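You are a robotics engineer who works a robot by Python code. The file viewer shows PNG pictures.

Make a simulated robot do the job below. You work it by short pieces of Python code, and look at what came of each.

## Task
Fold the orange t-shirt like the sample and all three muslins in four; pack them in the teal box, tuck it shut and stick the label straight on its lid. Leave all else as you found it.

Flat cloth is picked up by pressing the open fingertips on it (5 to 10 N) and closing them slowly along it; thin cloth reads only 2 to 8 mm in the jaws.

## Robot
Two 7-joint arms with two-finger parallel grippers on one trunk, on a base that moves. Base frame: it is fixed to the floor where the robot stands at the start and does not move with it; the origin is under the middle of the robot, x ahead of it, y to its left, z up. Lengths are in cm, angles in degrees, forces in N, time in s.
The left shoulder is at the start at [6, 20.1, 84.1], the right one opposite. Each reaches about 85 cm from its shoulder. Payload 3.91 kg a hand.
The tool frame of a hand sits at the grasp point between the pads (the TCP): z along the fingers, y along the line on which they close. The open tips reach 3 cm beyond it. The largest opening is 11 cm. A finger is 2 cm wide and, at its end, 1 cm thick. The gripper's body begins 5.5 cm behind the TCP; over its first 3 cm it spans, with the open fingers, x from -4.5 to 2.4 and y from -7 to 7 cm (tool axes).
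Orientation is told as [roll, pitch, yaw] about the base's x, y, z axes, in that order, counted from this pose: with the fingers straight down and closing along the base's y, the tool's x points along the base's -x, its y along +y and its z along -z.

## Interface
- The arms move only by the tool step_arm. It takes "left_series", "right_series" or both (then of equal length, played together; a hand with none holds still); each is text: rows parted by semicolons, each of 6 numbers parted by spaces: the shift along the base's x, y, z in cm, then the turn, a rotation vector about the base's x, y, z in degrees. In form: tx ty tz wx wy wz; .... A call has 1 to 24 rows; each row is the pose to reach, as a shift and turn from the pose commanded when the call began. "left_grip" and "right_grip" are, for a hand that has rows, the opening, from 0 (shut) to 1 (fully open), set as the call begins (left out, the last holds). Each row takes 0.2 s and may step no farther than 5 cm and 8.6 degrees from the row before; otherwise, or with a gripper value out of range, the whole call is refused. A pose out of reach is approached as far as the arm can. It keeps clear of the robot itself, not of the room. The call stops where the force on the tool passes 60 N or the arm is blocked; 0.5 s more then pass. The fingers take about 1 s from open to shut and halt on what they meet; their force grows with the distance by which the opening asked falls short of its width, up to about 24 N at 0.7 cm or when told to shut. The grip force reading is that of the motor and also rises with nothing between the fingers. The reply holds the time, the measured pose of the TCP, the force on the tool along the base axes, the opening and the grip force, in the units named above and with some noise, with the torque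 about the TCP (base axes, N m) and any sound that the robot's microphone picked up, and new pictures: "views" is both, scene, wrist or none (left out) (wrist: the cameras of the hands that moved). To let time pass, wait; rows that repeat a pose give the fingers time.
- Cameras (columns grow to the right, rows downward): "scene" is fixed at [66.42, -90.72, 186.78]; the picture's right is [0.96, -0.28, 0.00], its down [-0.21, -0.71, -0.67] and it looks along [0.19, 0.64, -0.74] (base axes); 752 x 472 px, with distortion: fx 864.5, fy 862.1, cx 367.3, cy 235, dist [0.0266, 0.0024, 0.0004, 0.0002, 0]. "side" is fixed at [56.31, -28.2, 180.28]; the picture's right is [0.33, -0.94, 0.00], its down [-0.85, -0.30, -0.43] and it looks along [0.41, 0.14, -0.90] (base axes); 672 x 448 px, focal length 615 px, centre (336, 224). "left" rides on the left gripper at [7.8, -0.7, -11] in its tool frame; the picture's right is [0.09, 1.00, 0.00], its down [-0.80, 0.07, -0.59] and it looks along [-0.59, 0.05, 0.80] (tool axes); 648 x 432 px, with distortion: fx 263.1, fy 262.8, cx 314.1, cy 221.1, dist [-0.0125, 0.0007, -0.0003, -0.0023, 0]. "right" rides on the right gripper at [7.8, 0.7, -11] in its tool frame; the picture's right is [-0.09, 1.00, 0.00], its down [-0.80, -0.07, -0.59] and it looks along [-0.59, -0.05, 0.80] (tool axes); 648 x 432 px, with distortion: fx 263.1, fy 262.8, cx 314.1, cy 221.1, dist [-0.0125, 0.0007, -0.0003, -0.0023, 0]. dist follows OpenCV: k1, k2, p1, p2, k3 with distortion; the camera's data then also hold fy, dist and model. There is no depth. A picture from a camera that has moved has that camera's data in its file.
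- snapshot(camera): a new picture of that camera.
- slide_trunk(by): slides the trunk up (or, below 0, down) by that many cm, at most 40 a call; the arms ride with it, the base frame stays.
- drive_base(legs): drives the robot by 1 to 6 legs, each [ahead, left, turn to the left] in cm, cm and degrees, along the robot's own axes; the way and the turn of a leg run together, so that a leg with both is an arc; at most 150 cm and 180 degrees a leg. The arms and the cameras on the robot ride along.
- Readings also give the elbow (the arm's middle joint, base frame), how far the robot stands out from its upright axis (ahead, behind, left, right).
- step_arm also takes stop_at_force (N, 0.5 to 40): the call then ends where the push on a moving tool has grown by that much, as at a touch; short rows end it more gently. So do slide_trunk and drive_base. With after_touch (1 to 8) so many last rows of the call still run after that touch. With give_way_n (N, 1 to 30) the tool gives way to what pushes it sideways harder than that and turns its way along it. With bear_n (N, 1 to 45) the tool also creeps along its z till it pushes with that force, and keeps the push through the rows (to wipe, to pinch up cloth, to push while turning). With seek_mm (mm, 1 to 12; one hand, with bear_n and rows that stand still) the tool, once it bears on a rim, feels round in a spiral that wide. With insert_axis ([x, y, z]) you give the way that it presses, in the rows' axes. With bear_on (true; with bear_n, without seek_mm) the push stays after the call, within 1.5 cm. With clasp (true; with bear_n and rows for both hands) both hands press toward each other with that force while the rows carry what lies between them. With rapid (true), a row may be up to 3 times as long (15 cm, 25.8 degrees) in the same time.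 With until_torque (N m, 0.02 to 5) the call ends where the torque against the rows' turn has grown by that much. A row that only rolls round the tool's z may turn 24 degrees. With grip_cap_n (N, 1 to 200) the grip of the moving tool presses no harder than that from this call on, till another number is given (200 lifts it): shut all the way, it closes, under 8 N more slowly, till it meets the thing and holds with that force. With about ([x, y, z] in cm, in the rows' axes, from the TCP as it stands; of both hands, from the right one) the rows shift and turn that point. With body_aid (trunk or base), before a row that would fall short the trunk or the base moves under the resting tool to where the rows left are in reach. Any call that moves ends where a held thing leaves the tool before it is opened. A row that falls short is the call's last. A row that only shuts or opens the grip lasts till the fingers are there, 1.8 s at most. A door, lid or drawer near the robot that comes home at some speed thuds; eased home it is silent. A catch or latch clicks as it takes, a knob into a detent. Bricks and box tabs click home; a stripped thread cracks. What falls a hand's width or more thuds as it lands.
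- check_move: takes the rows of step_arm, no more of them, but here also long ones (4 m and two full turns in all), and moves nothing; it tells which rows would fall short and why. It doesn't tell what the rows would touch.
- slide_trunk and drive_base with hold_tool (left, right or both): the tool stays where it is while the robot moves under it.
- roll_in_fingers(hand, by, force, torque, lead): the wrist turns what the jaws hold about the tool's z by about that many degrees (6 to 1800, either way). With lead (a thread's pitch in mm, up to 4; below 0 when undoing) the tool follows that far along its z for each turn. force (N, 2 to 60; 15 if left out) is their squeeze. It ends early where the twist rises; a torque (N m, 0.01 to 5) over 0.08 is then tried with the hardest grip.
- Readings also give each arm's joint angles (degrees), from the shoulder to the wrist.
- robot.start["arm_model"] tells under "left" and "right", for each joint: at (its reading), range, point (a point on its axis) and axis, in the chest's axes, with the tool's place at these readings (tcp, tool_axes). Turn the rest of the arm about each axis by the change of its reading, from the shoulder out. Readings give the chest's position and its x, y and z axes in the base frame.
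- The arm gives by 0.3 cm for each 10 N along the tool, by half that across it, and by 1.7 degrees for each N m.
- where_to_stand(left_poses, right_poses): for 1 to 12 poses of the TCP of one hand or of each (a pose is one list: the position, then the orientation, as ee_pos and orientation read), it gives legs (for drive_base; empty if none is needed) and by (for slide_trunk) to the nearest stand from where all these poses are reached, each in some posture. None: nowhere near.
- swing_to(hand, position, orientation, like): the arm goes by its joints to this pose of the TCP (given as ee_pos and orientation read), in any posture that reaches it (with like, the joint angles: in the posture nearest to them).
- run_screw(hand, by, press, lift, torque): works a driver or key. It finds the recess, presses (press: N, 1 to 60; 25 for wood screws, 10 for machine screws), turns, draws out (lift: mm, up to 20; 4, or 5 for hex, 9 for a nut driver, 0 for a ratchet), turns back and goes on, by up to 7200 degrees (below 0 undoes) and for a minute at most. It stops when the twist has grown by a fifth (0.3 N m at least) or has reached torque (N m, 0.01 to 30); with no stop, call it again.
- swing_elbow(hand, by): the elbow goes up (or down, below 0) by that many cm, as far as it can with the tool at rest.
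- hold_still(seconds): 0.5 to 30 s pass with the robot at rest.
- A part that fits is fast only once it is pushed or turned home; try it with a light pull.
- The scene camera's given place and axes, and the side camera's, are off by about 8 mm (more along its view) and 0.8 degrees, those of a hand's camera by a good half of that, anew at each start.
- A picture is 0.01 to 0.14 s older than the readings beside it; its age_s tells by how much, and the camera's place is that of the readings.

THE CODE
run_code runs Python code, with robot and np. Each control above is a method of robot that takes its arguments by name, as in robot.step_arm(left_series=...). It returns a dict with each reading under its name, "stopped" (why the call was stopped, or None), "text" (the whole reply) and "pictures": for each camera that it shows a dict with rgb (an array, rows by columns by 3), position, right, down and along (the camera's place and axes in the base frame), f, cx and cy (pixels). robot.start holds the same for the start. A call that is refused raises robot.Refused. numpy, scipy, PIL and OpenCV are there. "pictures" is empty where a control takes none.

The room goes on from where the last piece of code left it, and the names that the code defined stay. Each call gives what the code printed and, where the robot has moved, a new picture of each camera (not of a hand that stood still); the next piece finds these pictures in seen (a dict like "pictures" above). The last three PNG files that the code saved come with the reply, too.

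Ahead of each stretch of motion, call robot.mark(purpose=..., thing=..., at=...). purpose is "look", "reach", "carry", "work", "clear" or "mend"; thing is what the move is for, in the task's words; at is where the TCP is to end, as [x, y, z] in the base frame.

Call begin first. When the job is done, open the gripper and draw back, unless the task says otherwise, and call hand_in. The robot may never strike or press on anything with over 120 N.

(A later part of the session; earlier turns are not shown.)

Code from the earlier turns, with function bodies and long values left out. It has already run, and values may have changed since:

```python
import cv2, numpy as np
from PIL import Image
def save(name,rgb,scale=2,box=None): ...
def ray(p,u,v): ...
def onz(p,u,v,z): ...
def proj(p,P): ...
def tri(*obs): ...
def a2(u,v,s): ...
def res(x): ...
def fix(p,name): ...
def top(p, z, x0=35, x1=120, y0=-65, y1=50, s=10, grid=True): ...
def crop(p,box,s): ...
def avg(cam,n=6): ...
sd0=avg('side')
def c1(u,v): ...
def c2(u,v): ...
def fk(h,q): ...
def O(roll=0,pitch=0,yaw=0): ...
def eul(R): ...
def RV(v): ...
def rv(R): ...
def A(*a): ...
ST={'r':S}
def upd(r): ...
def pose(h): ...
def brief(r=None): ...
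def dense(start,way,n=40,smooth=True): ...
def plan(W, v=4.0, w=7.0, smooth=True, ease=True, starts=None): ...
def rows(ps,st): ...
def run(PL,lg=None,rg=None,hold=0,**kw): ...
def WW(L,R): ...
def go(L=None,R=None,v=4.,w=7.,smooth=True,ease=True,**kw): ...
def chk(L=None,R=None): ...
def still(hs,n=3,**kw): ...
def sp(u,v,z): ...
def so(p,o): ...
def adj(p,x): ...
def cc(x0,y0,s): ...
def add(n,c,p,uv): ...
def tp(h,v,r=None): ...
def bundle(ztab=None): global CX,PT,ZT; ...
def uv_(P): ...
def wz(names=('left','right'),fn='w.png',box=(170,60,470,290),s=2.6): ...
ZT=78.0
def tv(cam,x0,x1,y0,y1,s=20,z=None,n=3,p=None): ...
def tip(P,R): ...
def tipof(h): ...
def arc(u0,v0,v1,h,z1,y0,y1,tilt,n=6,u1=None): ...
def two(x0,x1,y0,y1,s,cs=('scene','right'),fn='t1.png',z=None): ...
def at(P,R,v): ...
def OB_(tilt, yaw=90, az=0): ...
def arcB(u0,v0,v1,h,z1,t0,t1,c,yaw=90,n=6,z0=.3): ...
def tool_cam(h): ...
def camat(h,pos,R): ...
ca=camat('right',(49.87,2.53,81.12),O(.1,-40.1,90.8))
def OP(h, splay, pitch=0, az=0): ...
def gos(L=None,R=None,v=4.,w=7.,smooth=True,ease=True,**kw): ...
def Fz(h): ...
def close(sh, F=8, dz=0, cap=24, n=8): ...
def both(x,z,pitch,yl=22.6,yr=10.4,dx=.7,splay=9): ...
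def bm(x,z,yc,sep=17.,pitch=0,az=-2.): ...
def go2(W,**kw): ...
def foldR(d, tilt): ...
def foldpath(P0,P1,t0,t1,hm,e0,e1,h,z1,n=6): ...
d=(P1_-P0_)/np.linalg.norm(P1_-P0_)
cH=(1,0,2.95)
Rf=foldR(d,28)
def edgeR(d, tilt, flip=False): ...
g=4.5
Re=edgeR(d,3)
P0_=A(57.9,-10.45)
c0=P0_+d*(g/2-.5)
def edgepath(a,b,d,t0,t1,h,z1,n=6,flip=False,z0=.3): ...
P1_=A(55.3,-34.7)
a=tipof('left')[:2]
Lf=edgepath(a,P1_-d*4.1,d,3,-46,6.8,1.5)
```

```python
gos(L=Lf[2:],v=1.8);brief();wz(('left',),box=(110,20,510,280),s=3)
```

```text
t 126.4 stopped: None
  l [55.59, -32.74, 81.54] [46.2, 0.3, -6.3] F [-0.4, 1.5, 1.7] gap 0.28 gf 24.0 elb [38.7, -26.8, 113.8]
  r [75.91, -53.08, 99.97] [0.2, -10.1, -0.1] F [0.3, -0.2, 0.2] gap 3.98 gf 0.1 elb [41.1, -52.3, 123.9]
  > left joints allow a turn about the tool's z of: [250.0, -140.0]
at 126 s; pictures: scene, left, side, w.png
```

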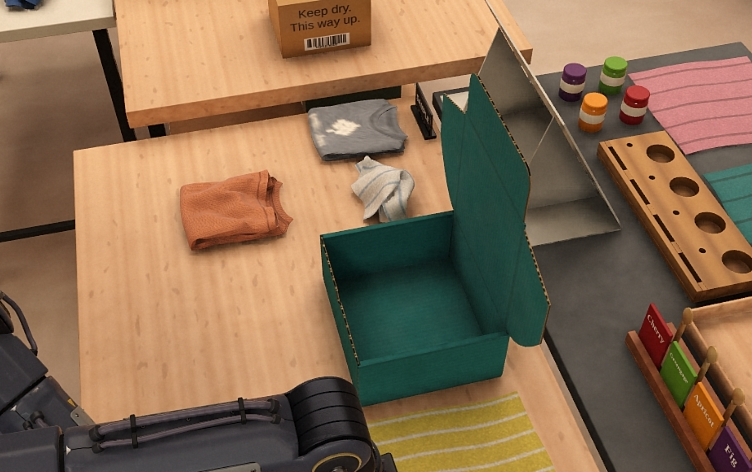

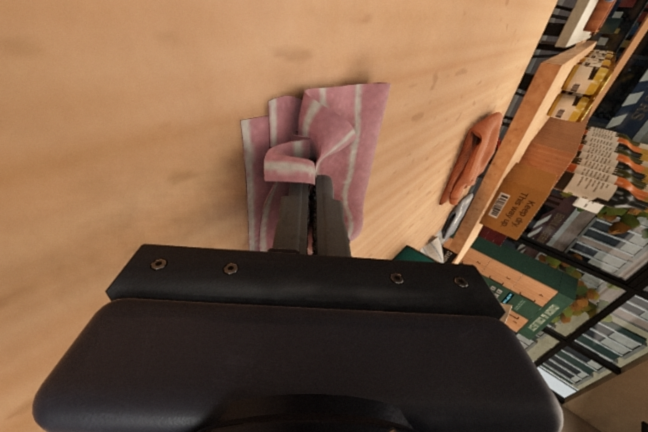

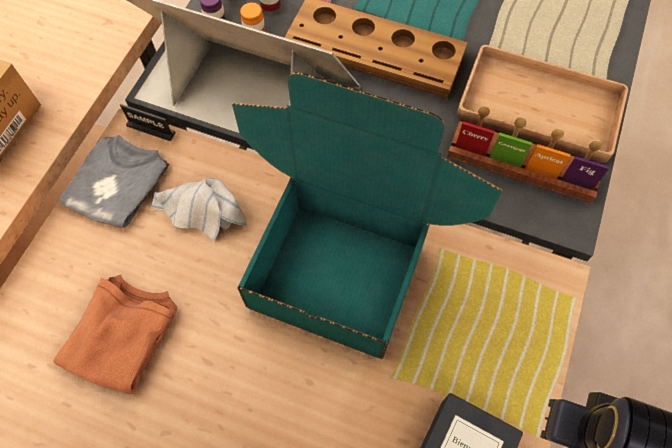

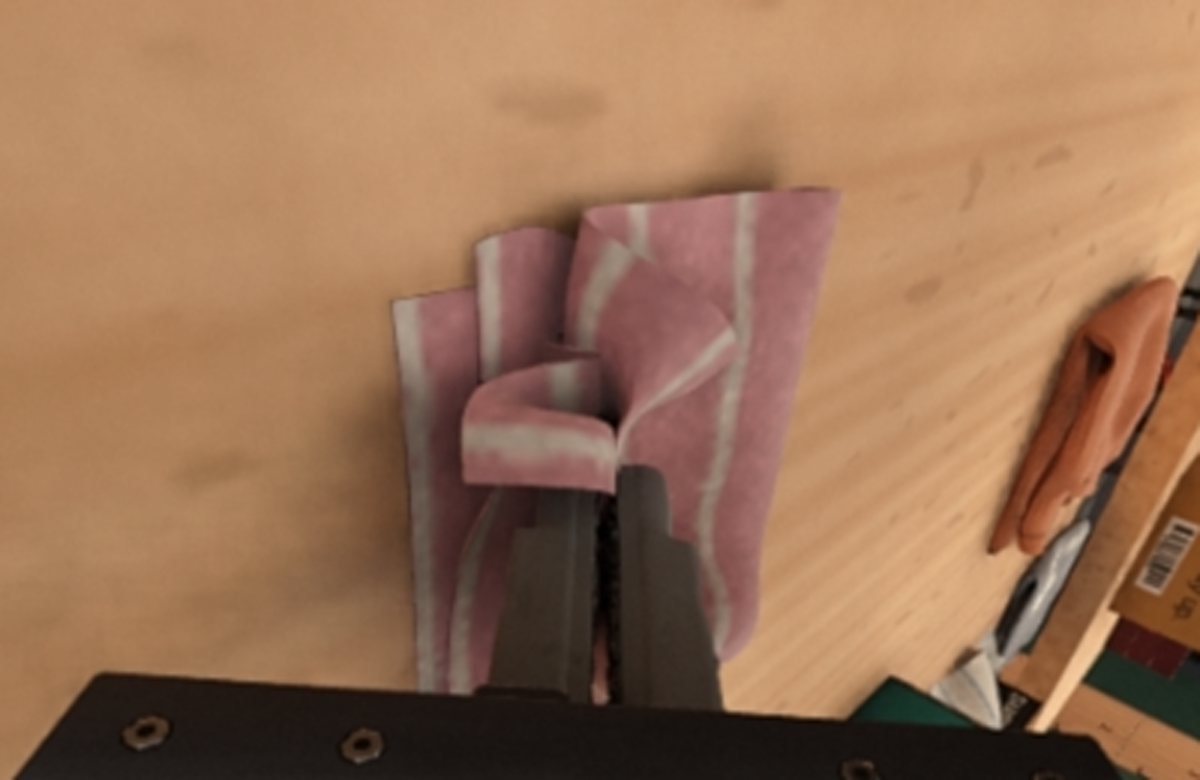

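```python
t=tipof('left');d3=np.r_[d,0]
robot.mark(purpose='clear',thing='pink muslin',at=list(t+d3*7+A(0,0,8)))
go(L=[tip(t+d3*.8+A(0,0,.9),edgeR(d,-42))],lg=2.6,hold=2,v=1.2)
gos(L=[tip(t+d3*2.5+A(0,0,.5),edgeR(d,-25)),tip(t+d3*5.5+A(0,0,.3),edgeR(d,-15)),tip(t+d3*6.5+A(0,0,3),edgeR(d,-10)),tip(t+d3*3+A(0,0,8),edgeR(d,-5))],v=1.6);brief()
wz(('left',),box=(200,20,600,280),s=3);two(46,68,-40,-18,40,cs=('left',),z=ZT+.6)
```

```text
t 130.6 stopped: None
  l [55.4, -33.81, 90.49] [5.1, -0.2, -6.6] F [-0.3, 0.2, -0.2] gap 2.58 gf 0.2 elb [38.6, -12.8, 124.9]
  r [75.91, -53.09, 99.97] [0.2, -10.1, -0.1] F [0.2, -0.3, 0.0] gap 3.98 gf 0.0 elb [41.1, -52.3, 123.9]
  > left joints allow a turn about the tool's z of: [250.0, -170.0]
at 131 s; pictures: scene, left, side, w.png, t1.png
```

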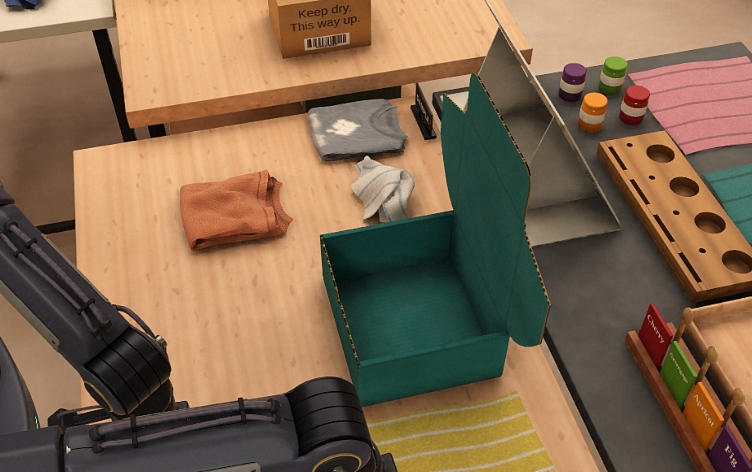

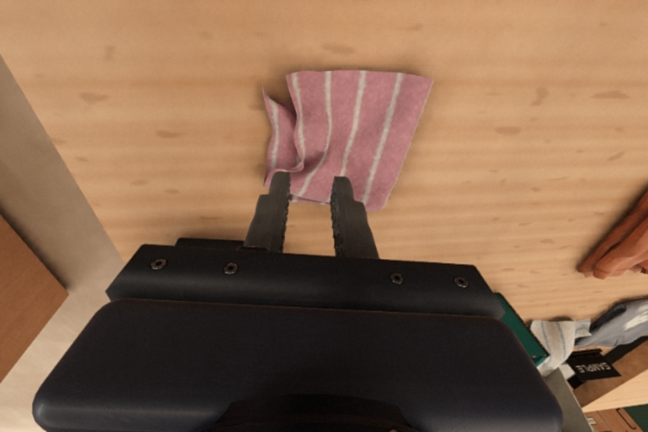

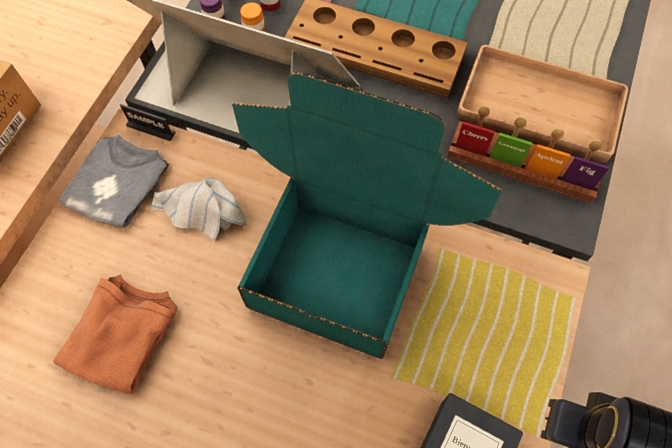

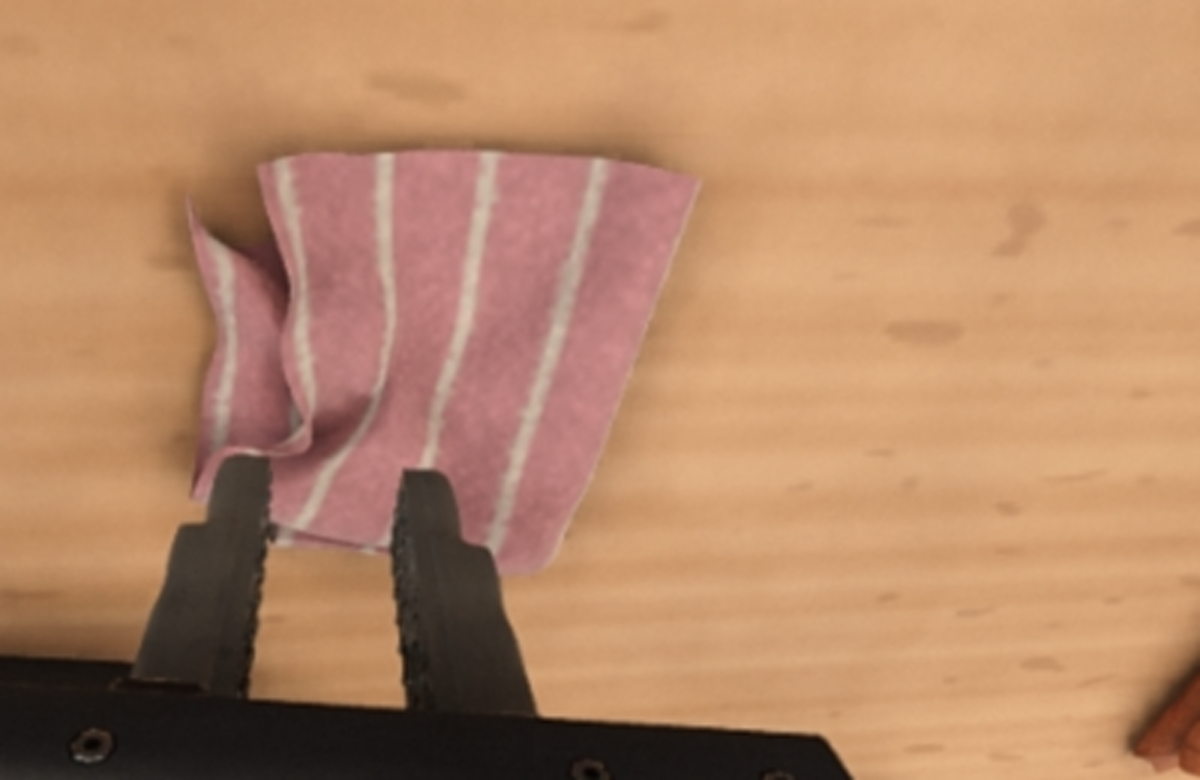

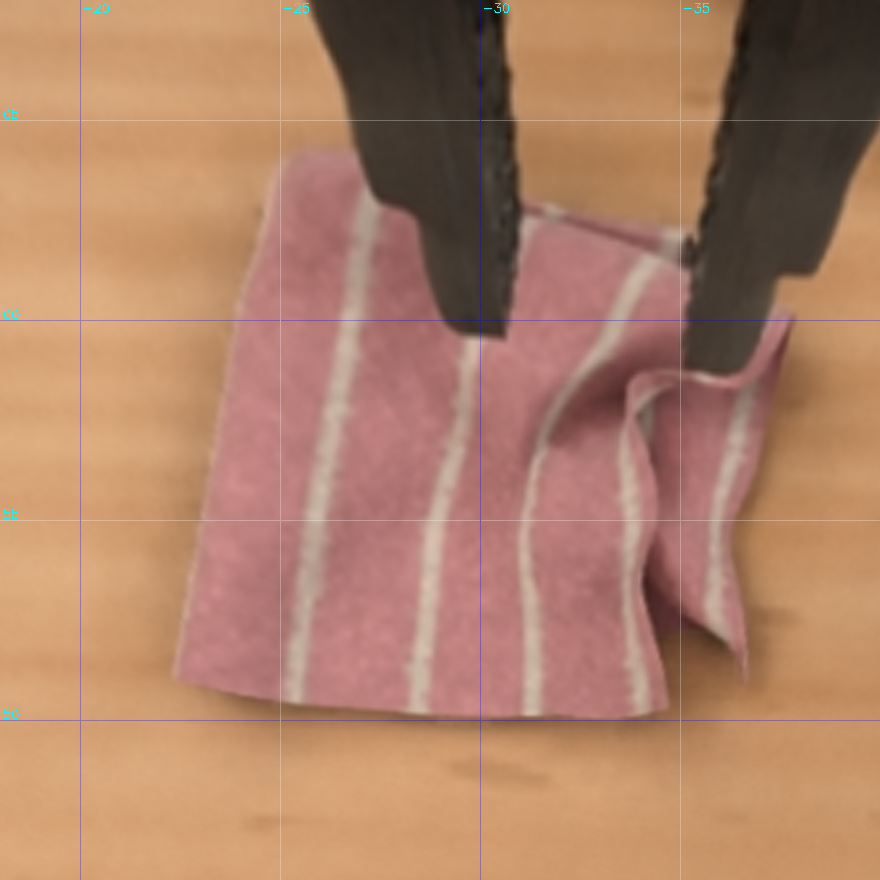

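```python
PY={c:avg(c,5) for c in('side','right','left')}
Image.fromarray(np.hstack([tv('right',72,108,-58,-22,s=21,z=ZT+.15,p=PY['right']),tv('side',72,108,-58,-22,s=21,z=ZT+.15,p=sd0)])).save('t1.png')
Image.fromarray(crop(PY['right'],(280,0,648,260),4)).save('c1.png')
```

```text
at 131 s; pictures: t1.png, c1.png
```

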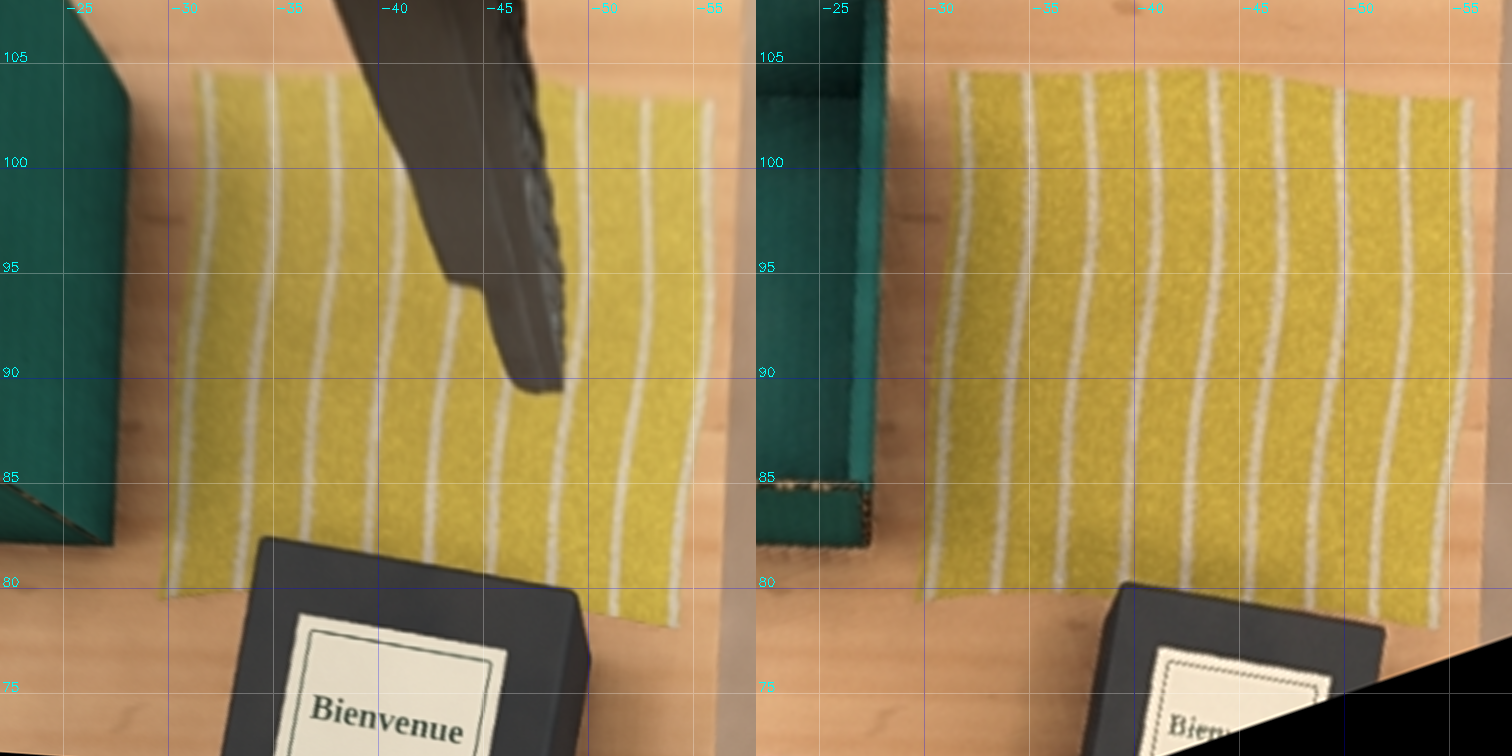

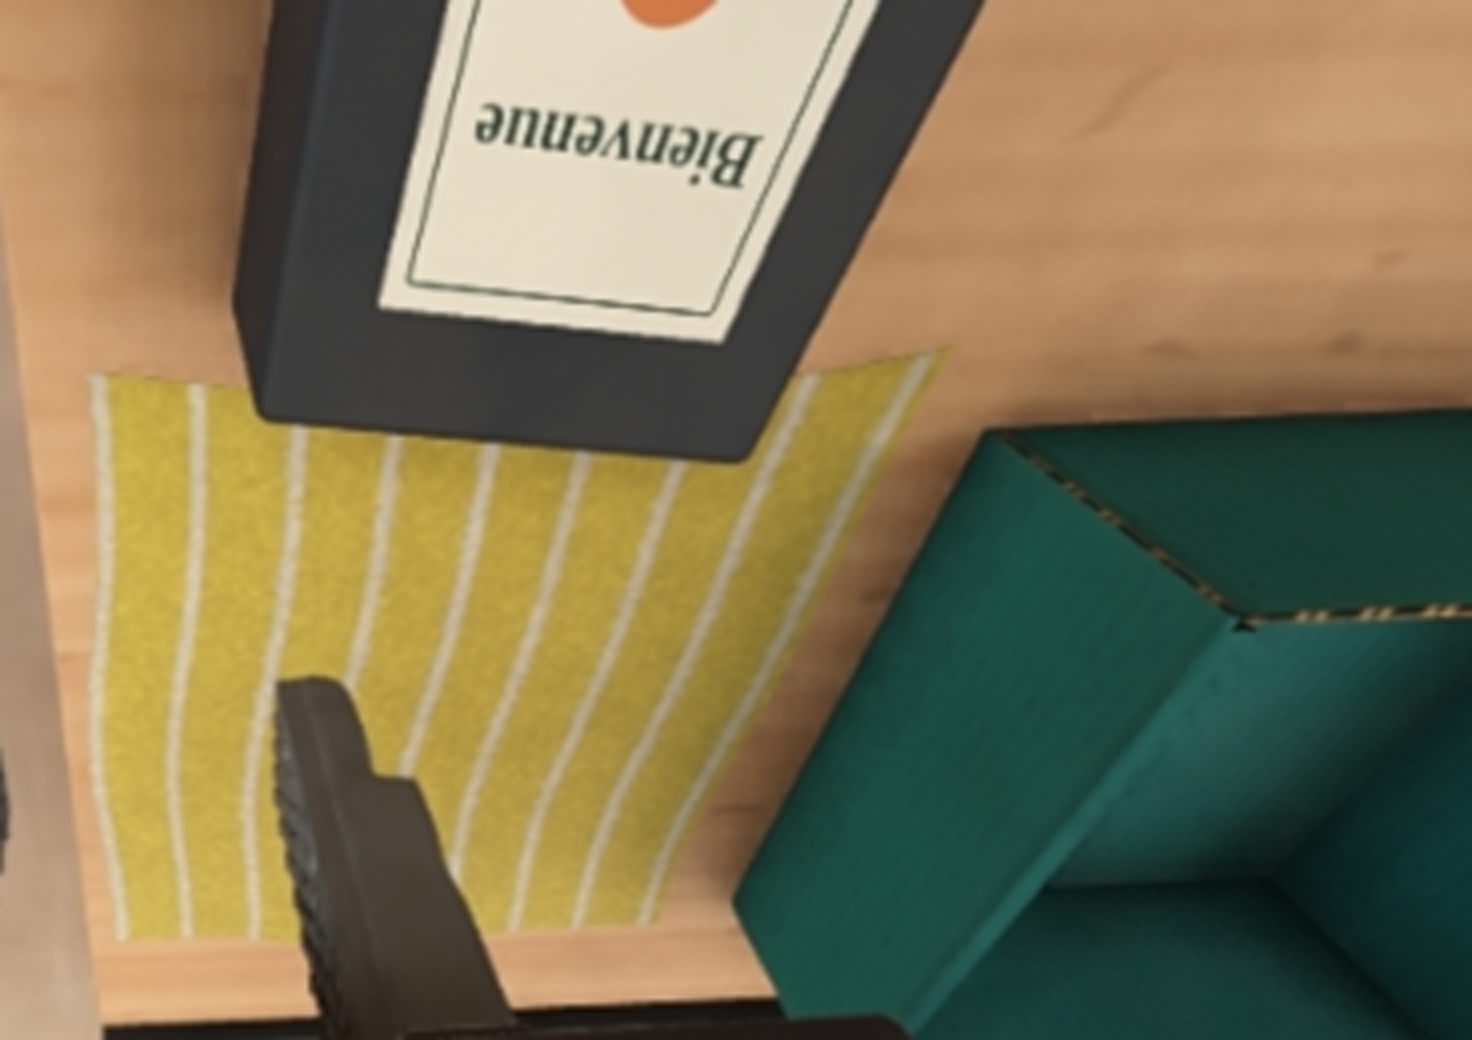

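```python
for uv in((432,222),(428,195),(435,160),(460,118),(500,65),(545,12)):
    o,dd=ray(ca,*uv)
    print(uv,[ (o+dd*(y-o[1])/dd[1]-A(19.1,0,96.06))[[0,2]] for y in(2,6,9.4)])
def boxpts(lo,hi,s=.5):
    ax=[np.linspace(l,h,max(2,int((h-l)/s)+1)) for l,h in zip(lo,hi)]
    G=np.stack(np.meshgrid(*ax,indexing='ij'),-1).reshape(-1,3)
    m=np.any((np.abs(G-np.array(lo))<1e-6)|(np.abs(G-np.array(hi))<1e-6),1);return G[m]
def handpts(g,h='left'):
    cy=-.7 if h=='left' else .7
    th=np.linspace(0,2*np.pi,40);W=np.array([(5*np.cos(a),5*np.sin(a),z) for a in th for z in np.arange(-25,-12.9,1.)])
    return {'fing':np.vstack([boxpts((-1,s*g/2 if s>0 else -g/2-1,0),(1,g/2+1 if s>0 else -g/2,3)) for s in(1,-1)]+[boxpts((-1.2,g/2 if s>0 else -g/2-1.6,-5.5),(1.2,g/2+1.6 if s>0 else -g/2,0)) for s in(1,-1)]),
     'body':boxpts((-4.5,-7,-8.5),(2.4,7,-5.5)),'upper':boxpts((-5.5,-7,-13),(3,7,-8.5)),'wrist':W,'cam':boxpts((5.8,cy-2,-13.5),(10,cy+2,-9.2))}
def sdbox(P,c,R,hs):
    q=np.abs((P-c)@R)-hs;return np.linalg.norm(np.maximum(q,0),axis=1)+np.minimum(q.max(1),0)
OBST={'box':(A(93.1,-15.4,83.3),RV((0,0,-2.0)),A(10.7,12.4,5.4)),'disp':(A(72.2,-43.7,81.7),RV((0,0,-10)),A(5.7,5.8,3.7)),
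      'label':(A(69.4,-43.3,85.4),RV((0,0,-10)),A(5.6,3.9,.15)),'table':(A(78,-8,76),RV((0,0,-2.2)),A(34,48,1.95))}
def clear(ps,g,h='left',obs=None):
    out={}
    for p,R in ps:
        for k,P in handpts(g,h).items():
            Q=P@R.T+p
            for n,o in (obs or OBST).items():
                dmin=sdbox(Q,*o).min()
                if dmin<out.get((k,n),3): out[(k,n)]=round(float(dmin),1)
    return out
for t,yw in((0,0),(20,0),(25,0),(20,20),(25,15),(20,30),(15,35)):
    R=O(pitch=-t,yaw=yw);print('B',t,yw,clear([at((80.3,-32.5,ZT+.15),R,cH)],4))
for t in(0,8):
    R=RV((t,0,0))@O(yaw=-90);print('A',t,clear([tip((82.3,-31.2,ZT+.15),R)],4))
for t in(0,15,20):
    R=O(pitch=-t,yaw=-5);print('R',t,clear([at((78.9,-51.6,ZT+.15),R,cH)],4,'right'))
```

```text
(432, 222) [array([ 25.18, -13.91]), array([ 23.53, -14.72]), array([ 22.12, -15.4 ])]
(428, 195) [array([ 25.16, -15.26]), array([ 23.51, -16.5 ]), array([ 22.1 , -17.56])]
(435, 160) [array([ 24.54, -17.06]), array([ 22.68, -18.89]), array([ 21.1 , -20.45])]
(460, 118) [array([ 22.88, -19.32]), array([ 20.48, -21.88]), array([ 18.45, -24.06])]
(500, 65) [array([ 20.13, -22.4 ]), array([ 16.85, -25.95]), array([ 14.05, -28.97])]
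(545, 12) [array([ 16.79, -25.79]), array([ 12.42, -30.43]), array([  8.71, -34.38])]
B 0 0 {('fing', 'box'): 1.5, ('fing', 'table'): 0.1, ('body', 'box'): -2.1, ('body', 'disp'): 1.1, ('upper', 'box'): 0.8}
B 20 0 {('fing', 'box'): 1.6, ('fing', 'disp'): 2.6, ('fing', 'table'): 0.1, ('body', 'box'): -0.6, ('body', 'disp'): 0.2, ('body', 'label'): 1.1, ('upper', 'box'): 2.1, ('upper', 'disp'): 2.8, ('upper', 'label'): 2.7, ('cam', 'disp'): 2.1}
B 25 0 {('fing', 'box'): 1.7, ('fing', 'disp'): 2.5, ('fing', 'table'): 0.1, ('body', 'box'): 0.3, ('body', 'disp'): -0.2, ('body', 'label'): 0.9, ('upper', 'box'): 2.5, ('upper', 'disp'): 2.2, ('upper', 'label'): 2.2, ('cam', 'disp'): 1.8}
B 20 20 {('fing', 'box'): 1.9, ('fing', 'disp'): 2.1, ('fing', 'table'): 0.1, ('body', 'box'): 1.1, ('body', 'disp'): 0.2, ('body', 'label'): 2.8, ('upper', 'box'): 2.6, ('upper', 'disp'): 2.8, ('upper', 'label'): 2.9, ('cam', 'disp'): 1.0, ('cam', 'label'): 0.9}
B 25 15 {('fing', 'box'): 1.8, ('fing', 'disp'): 1.8, ('fing', 'table'): 0.1, ('body', 'box'): 1.5, ('body', 'disp'): -0.2, ('body', 'label'): 1.4, ('upper', 'disp'): 2.2, ('upper', 'label'): 2.1, ('cam', 'disp'): -0.1, ('cam', 'label'): 0.5}
B 20 30 {('fing', 'box'): 2.2, ('fing', 'disp'): 2.0, ('fing', 'table'): 0.1, ('body', 'box'): 1.7, ('body', 'disp'): 0.4, ('upper', 'box'): 3.0, ('upper', 'disp'): 2.8, ('cam', 'disp'): 1.0, ('cam', 'label'): 0.9}
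B 15 35 {('fing', 'box'): 2.3, ('fing', 'disp'): 2.8, ('fing', 'table'): 0.1, ('body', 'box'): 1.2, ('body', 'disp'): 1.5, ('upper', 'box'): 2.4, ('cam', 'disp'): 2.1, ('cam', 'label'): 2.0}
A 0 {('fing', 'box'): 2.4, ('fing', 'table'): 0.1, ('body', 'box'): 1.1, ('body', 'disp'): 2.9, ('upper', 'box'): 1.0, ('cam', 'box'): 1.6}
A 8 {('fing', 'box'): 2.7, ('fing', 'table'): 0.0, ('body', 'box'): 2.3, ('body', 'disp'): 1.6, ('upper', 'box'): 2.5, ('cam', 'box'): 2.3}
R 0 {('fing', 'disp'): 1.8, ('fing', 'table'): 0.1, ('body', 'disp'): 1.2}
R 15 {('fing', 'disp'): -0.2, ('fing', 'label'): 2.6, ('fing', 'table'): 0.1, ('body', 'disp'): 0.5, ('body', 'label'): 1.1, ('cam', 'disp'): 2.1, ('cam', 'label'): 2.2}
R 20 {('fing', 'disp'): -0.6, ('fing', 'label'): 1.9, ('fing', 'table'): 0.1, ('body', 'disp'): 0.2, ('body', 'label'): 0.4, ('upper', 'disp'): 2.8, ('upper', 'label'): 2.6, ('cam', 'disp'): 1.0, ('cam', 'label'): 1.4}
at 131 s; pictures: none, as the robot has not moved
```

```python
g=4.0
RLy=RV((0,0,-2))@RV((7,0,0))@O(yaw=-90);RRy=RV((0,0,-4))@RV((7,0,0))@O(yaw=90)
tl=A(79.6+.8+g/2,-31.25);tr=A(78.35+.8+g/2,-52.75)
print(clear([tip((*tl,ZT+.15),RLy)],4),clear([tip((*tr,ZT+.15),RRy)],4,'right'))
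robot.mark(purpose='reach',thing='yellow muslin, near corners',at=[*tl,83])
upd(robot.slide_trunk(by=5));upd(robot.drive_base(legs=[[4.3,0,0]]));brief();print(ST['r']['robot x, y, heading'],ST['r']['chest position'])
Lw=[tip((75,-31,ZT+16),RLy),tip((tl[0]-.8,tl[1],ZT+9),RLy),tip((*tl,ZT+1.6),RLy)]
Rw=[tip((81,-53,ZT+17),RRy),tip((*tr,ZT+9),RRy),tip((*tr,ZT+1.6),RRy)]
PL=plan(WW(Lw,Rw));print(clear(PL['left'],4),clear(PL['right'],4,'right'));chk(Lw,Rw)
```

```text
{('fing', 'box'): 2.8, ('fing', 'table'): 0.0, ('body', 'box'): 2.5, ('body', 'disp'): 1.9, ('upper', 'box'): 2.5, ('cam', 'box'): 2.2} {('fing', 'disp'): 1.5, ('fing', 'table'): 0.0, ('body', 'disp'): 1.5, ('body', 'label'): 1.7}
t 133.3 stopped: None
  l [59.66, -33.82, 95.43] [5.1, -0.2, -6.6] F [0.0, 0.3, -0.1] gap 2.58 gf 0.1 elb [42.7, -13.0, 129.9]
  r [80.12, -53.02, 104.97] [0.2, -10.1, -0.1] F [0.1, 0.1, 0.1] gap 3.98 gf 0.0 elb [45.3, -52.3, 128.9]
[23.16, -22.01, 0.3] [23.43, -21.74, 101.08]
{('fing', 'box'): 2.8, ('body', 'box'): 2.5, ('fing', 'table'): 1.5, ('body', 'disp'): 2.7} {('fing', 'disp'): 1.5, ('fing', 'table'): 1.5, ('body', 'disp'): 2.9}
every row is in reach
at 133 s; pictures: scene, right, left, side
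```

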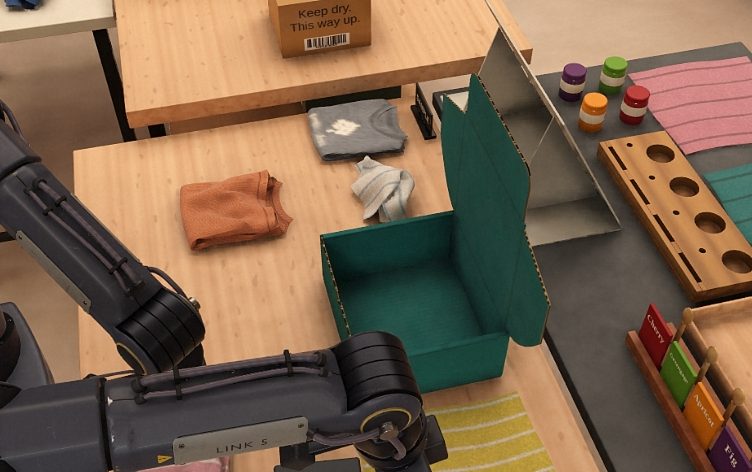

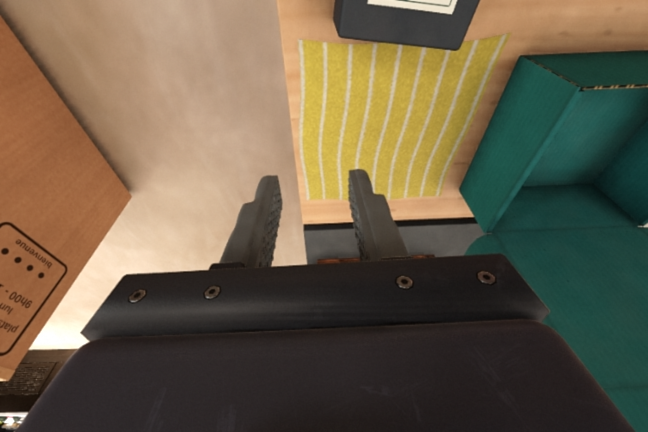

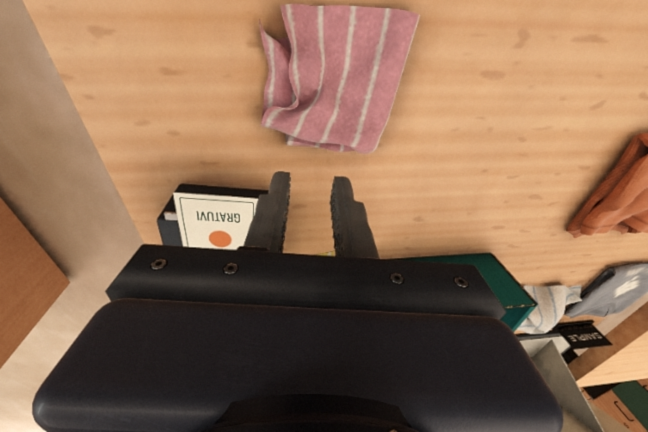

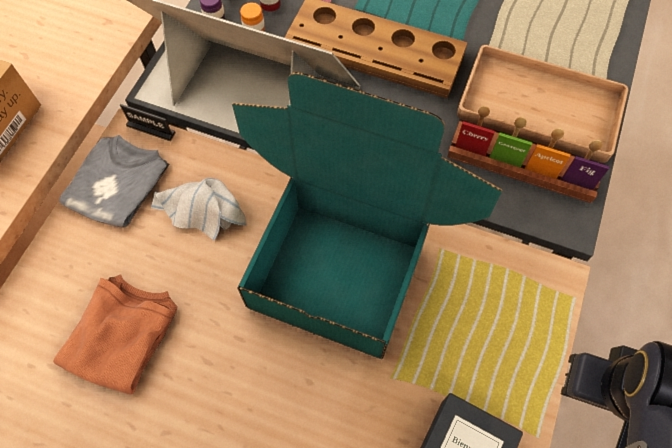

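```python
gos(Lw,Rw,lg=g,rg=g,w=8.2,v=3.5,stop_at_force=None) if False else gos(Lw,Rw,lg=g,rg=g,w=8.2,v=3.5)
brief();wz()
```

```text
t 137.7 stopped: None
  l [82.47, -31.59, 82.47] [-0.2, 7.1, -92.0] F [0.0, 0.4, 0.0] gap 3.98 gf 0.1 elb [58.5, -15.2, 110.8]
  r [81.15, -53.06, 82.54] [0.0, -7.3, 86.0] F [0.1, -0.1, 0.1] gap 3.98 gf 0.0 elb [53.7, -57.3, 118.6]
  > left joints allow a turn about the tool's z of: [120.0, -240.0]
  > right joints allow a turn about the tool's z of: [300.0, -100.0]
at 138 s; pictures: scene, right, left, side, w.png
```

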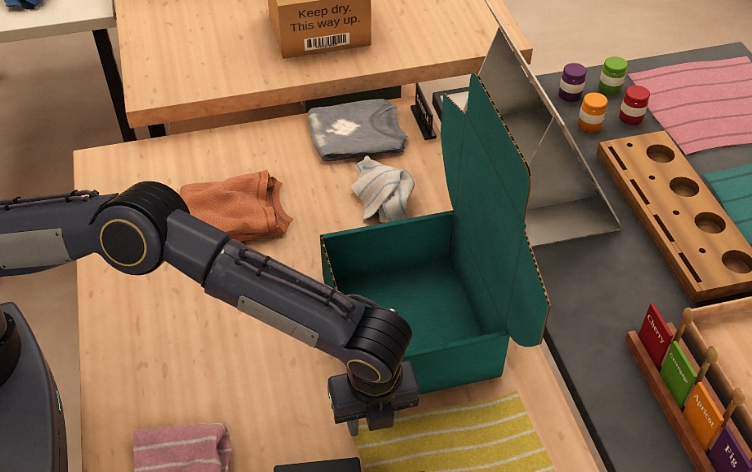

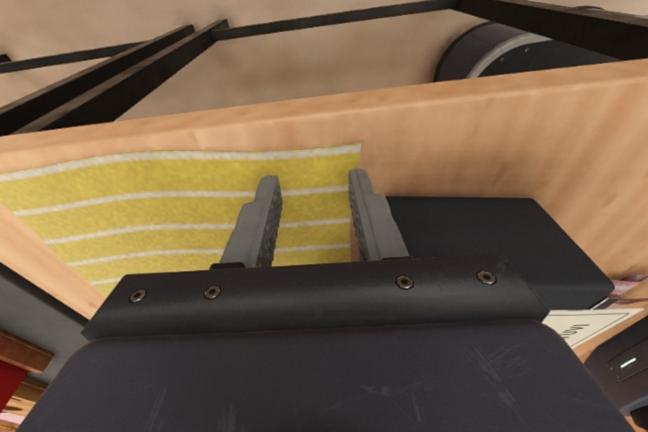

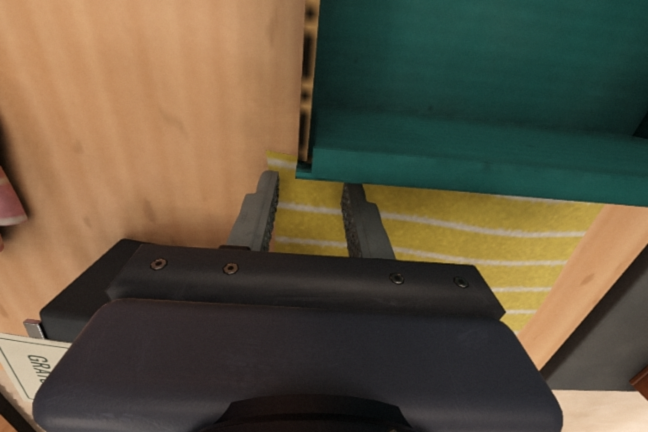

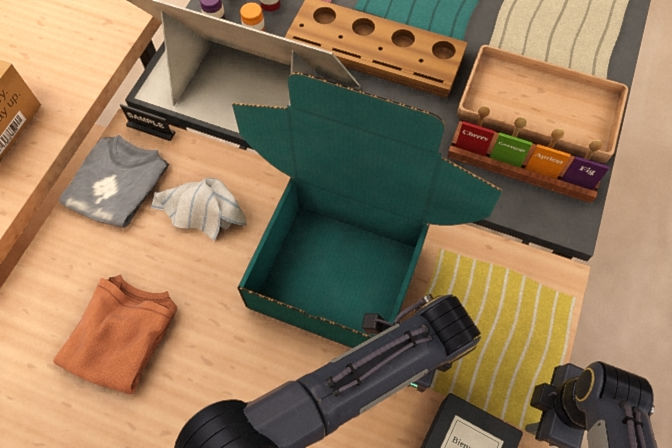

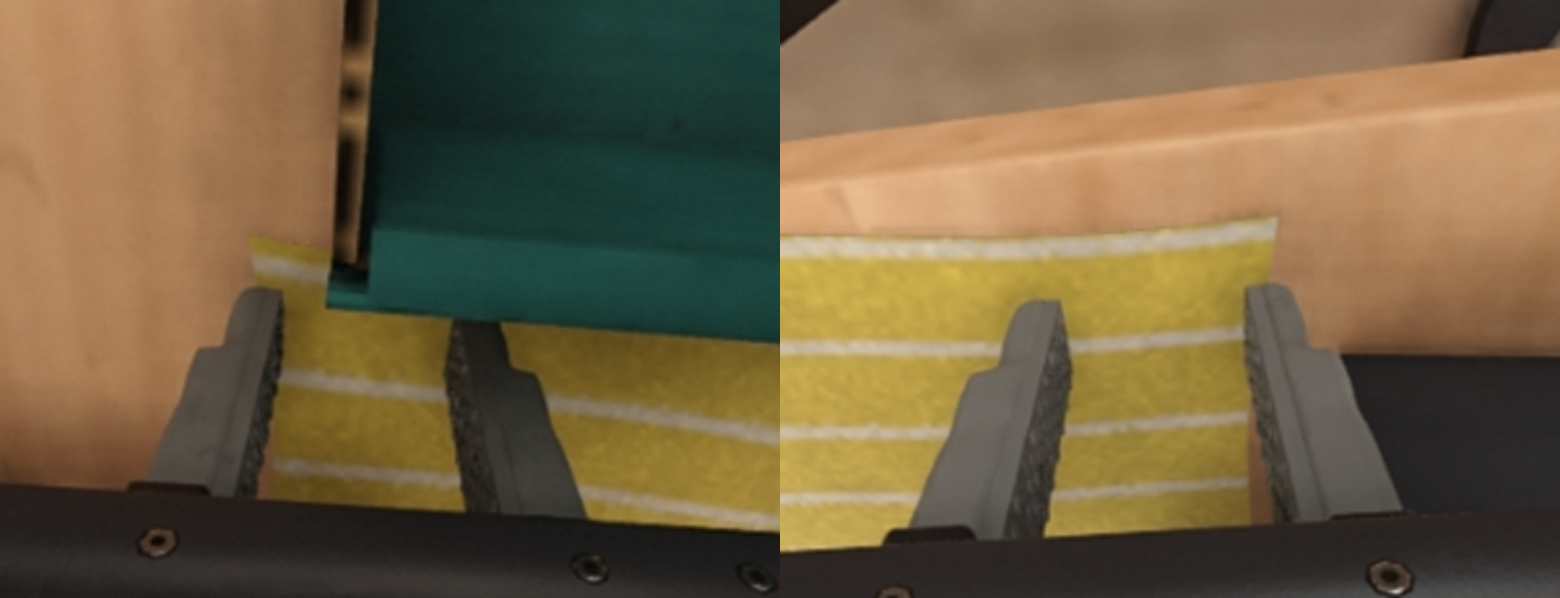

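```python
go([tip((*tl,ZT+.6),RLy),tip((*tl,ZT+.03),RLy)],[tip((*tr,ZT+.6),RRy),tip((*tr,ZT+.05),RRy)],v=.7,hold=2);brief()
close({'left':(0,0),'right':(0,0)},F=7.5,n=9);brief()
def ba(x,z,yc,sep=21.4,pitch=0,az=-3.,lean=0):
    Q=RV((0,0,az))@RV((0,pitch,0))@RV((lean,0,0));d=RV((0,0,az))@A(0,sep/2,0)
    return tip(A(x,yc,ZT+z)+d,Q@O(yaw=-90)),tip(A(x,yc,ZT+z)-d,Q@O(yaw=90))
robot.mark(purpose='carry',thing='yellow muslin',at=[81.5,-42,88])
go2([ba(81.8,5,-42,lean=7)],v=2,lg=0,rg=0,grip_cap_n=200);brief();wz()
```

```text
t 139.0 stopped: None
  l [82.35, -31.63, 81.23] [0.3, 6.9, -91.9] F [1.1, -0.5, 6.1] gap 3.96 gf 0.0 elb [58.6, -15.2, 110.5]
  r [81.16, -53.1, 81.22] [0.0, -6.8, 86.0] F [1.1, 0.1, 4.7] gap 3.98 gf 0.2 elb [54.2, -57.3, 118.0]
  > left joints allow a turn about the tool's z of: [120.0, -240.0]
  > right joints allow a turn about the tool's z of: [300.0, -100.0]
t 140.9 stopped: None
  l [82.4, -31.64, 81.24] [0.4, 6.9, -91.7] F [-0.7, 0.3, 6.1] gap 0.24 gf 4.2 elb [58.6, -15.2, 110.4]
  r [81.19, -53.11, 81.22] [-0.5, -6.9, 86.0] F [0.4, 0.9, 6.7] gap 0.25 gf 3.2 elb [54.1, -57.4, 118.0]
  > left joints allow a turn about the tool's z of: [120.0, -240.0]
  > right joints allow a turn about the tool's z of: [300.0, -100.0]
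t 142.7 stopped: None
  l [82.3, -31.69, 85.64] [-0.1, 7.2, -93.3] F [0.1, 0.1, -0.2] gap 0.2 gf 2.9 elb [58.0, -15.1, 112.4]
  r [81.21, -53.03, 85.58] [0.7, -6.8, 86.9] F [0.2, -0.1, -0.3] gap 0.24 gf 3.0 elb [53.0, -56.9, 119.8]
  > left joints allow a turn about the tool's z of: [120.0, -240.0]
  > right joints allow a turn about the tool's z of: [300.0, -100.0]
at 143 s; pictures: scene, right, left, side, w.png
```

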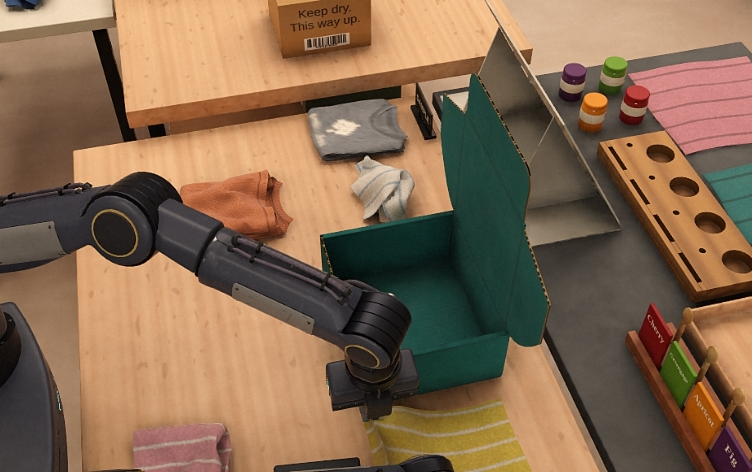

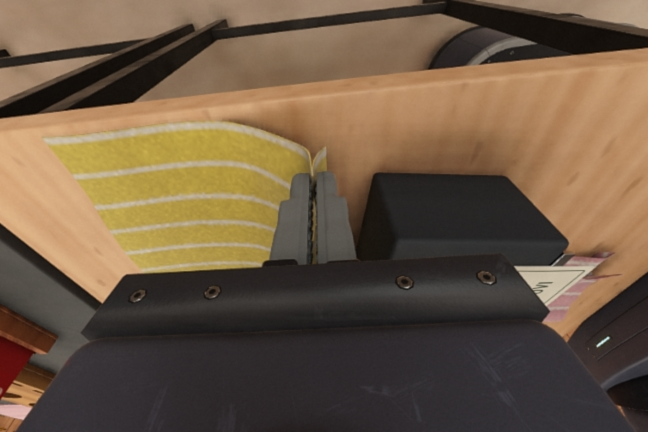

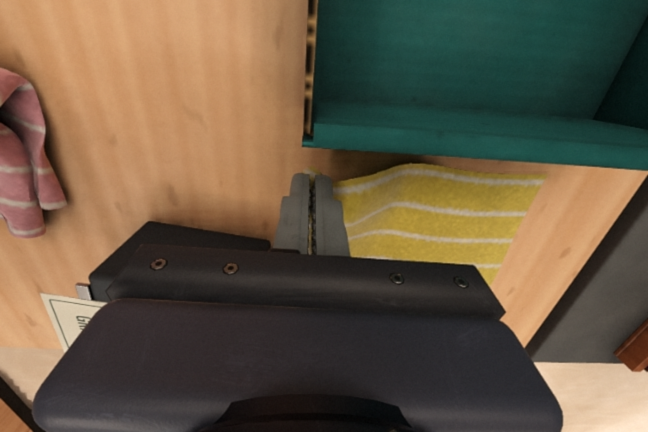

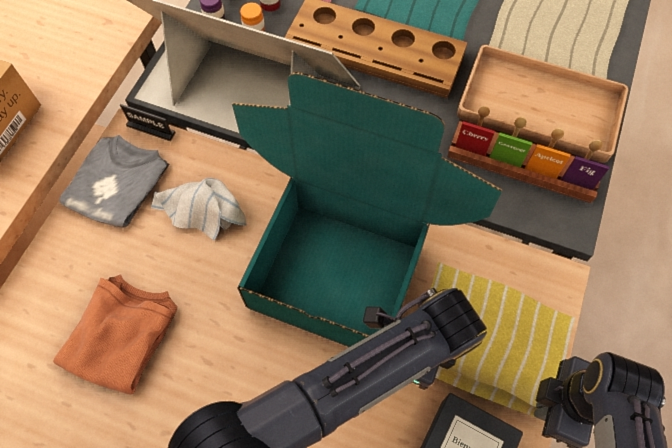

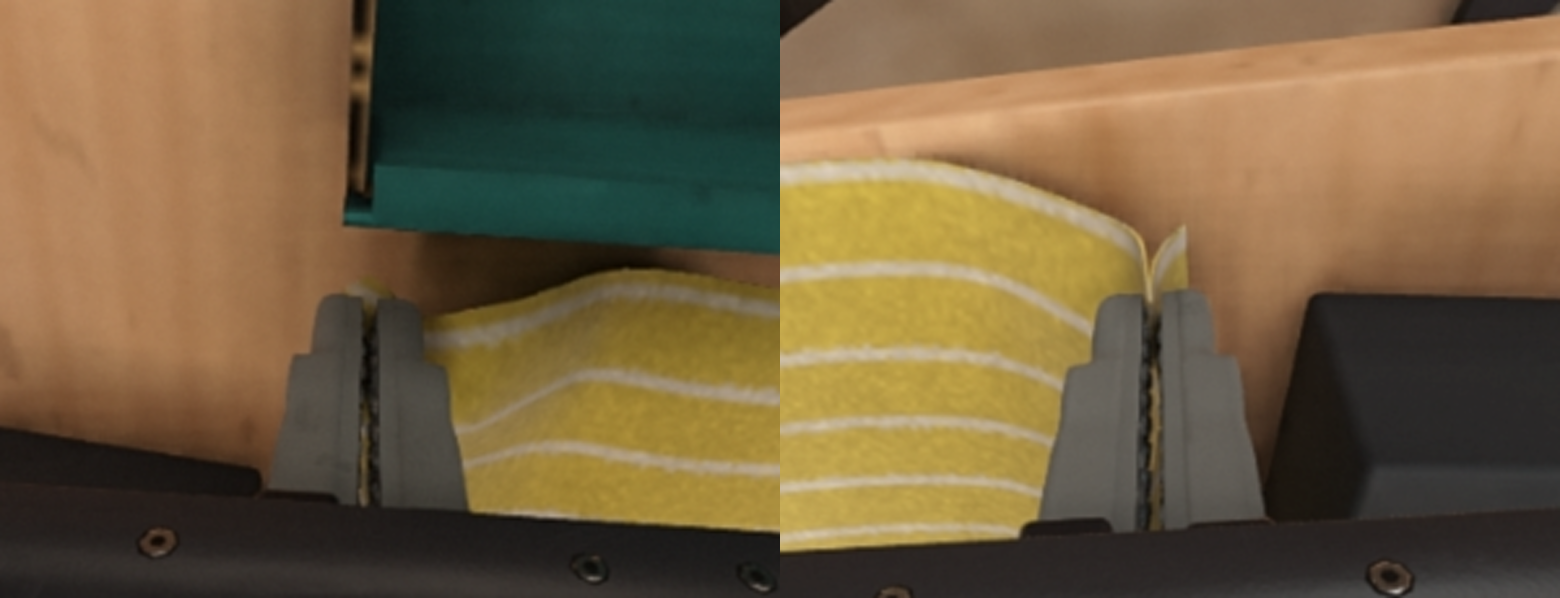

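```python
W=[ba(82,16,-42,pitch=-10,lean=4),ba(81.5,30.5,-42,pitch=-28),ba(72,32,-35,pitch=-15),ba(63.5,29,-18,pitch=-3),ba(62,24,-8)]
robot.mark(purpose='carry',thing='yellow muslin',at=list(W[-1][0][0]))
go2(W,v=3.2,w=6);brief()
W=[ba(63.5,20.2,-8),ba(68,16.4,-8),ba(72.5,12.4,-8),ba(76,8.8,-8),ba(74.5,6.3,-8)]
robot.mark(purpose='work',thing='yellow muslin, fold in half',at=list(W[-1][0][0]))
go2(W,v=2);brief()
two(58,84,-24,8,22,cs=('left','right'),z=ZT+.15)
```

```text
t 148.5 stopped: None
  l [62.56, 2.7, 104.95] [-0.1, -0.1, -92.8] F [0.0, 0.0, -0.3] gap 0.2 gf 3.0 elb [32.8, 9.4, 132.9]
  r [61.45, -18.7, 104.94] [-0.1, 0.0, 87.1] F [0.3, 0.1, 0.2] gap 0.24 gf 2.8 elb [45.3, -45.1, 130.7]
  > left joints allow a turn about the tool's z of: [90.0, -250.0]
  > right joints allow a turn about the tool's z of: [270.0, -170.0]
t 152.3 stopped: None
  l [75.07, 2.7, 87.24] [-0.1, -0.1, -93.2] F [0.0, -0.4, -0.2] gap 0.2 gf 3.5 elb [50.0, 7.0, 126.3]
  r [73.95, -18.74, 87.18] [-0.1, 0.0, 87.2] F [0.3, 0.0, 0.3] gap 0.24 gf 3.1 elb [56.1, -40.6, 121.7]
  > left joints allow a turn about the tool's z of: [100.0, -310.0]
  > right joints allow a turn about the tool's z of: [260.0, -150.0]
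at 152 s; pictures: scene, right, left, side, t1.png
```

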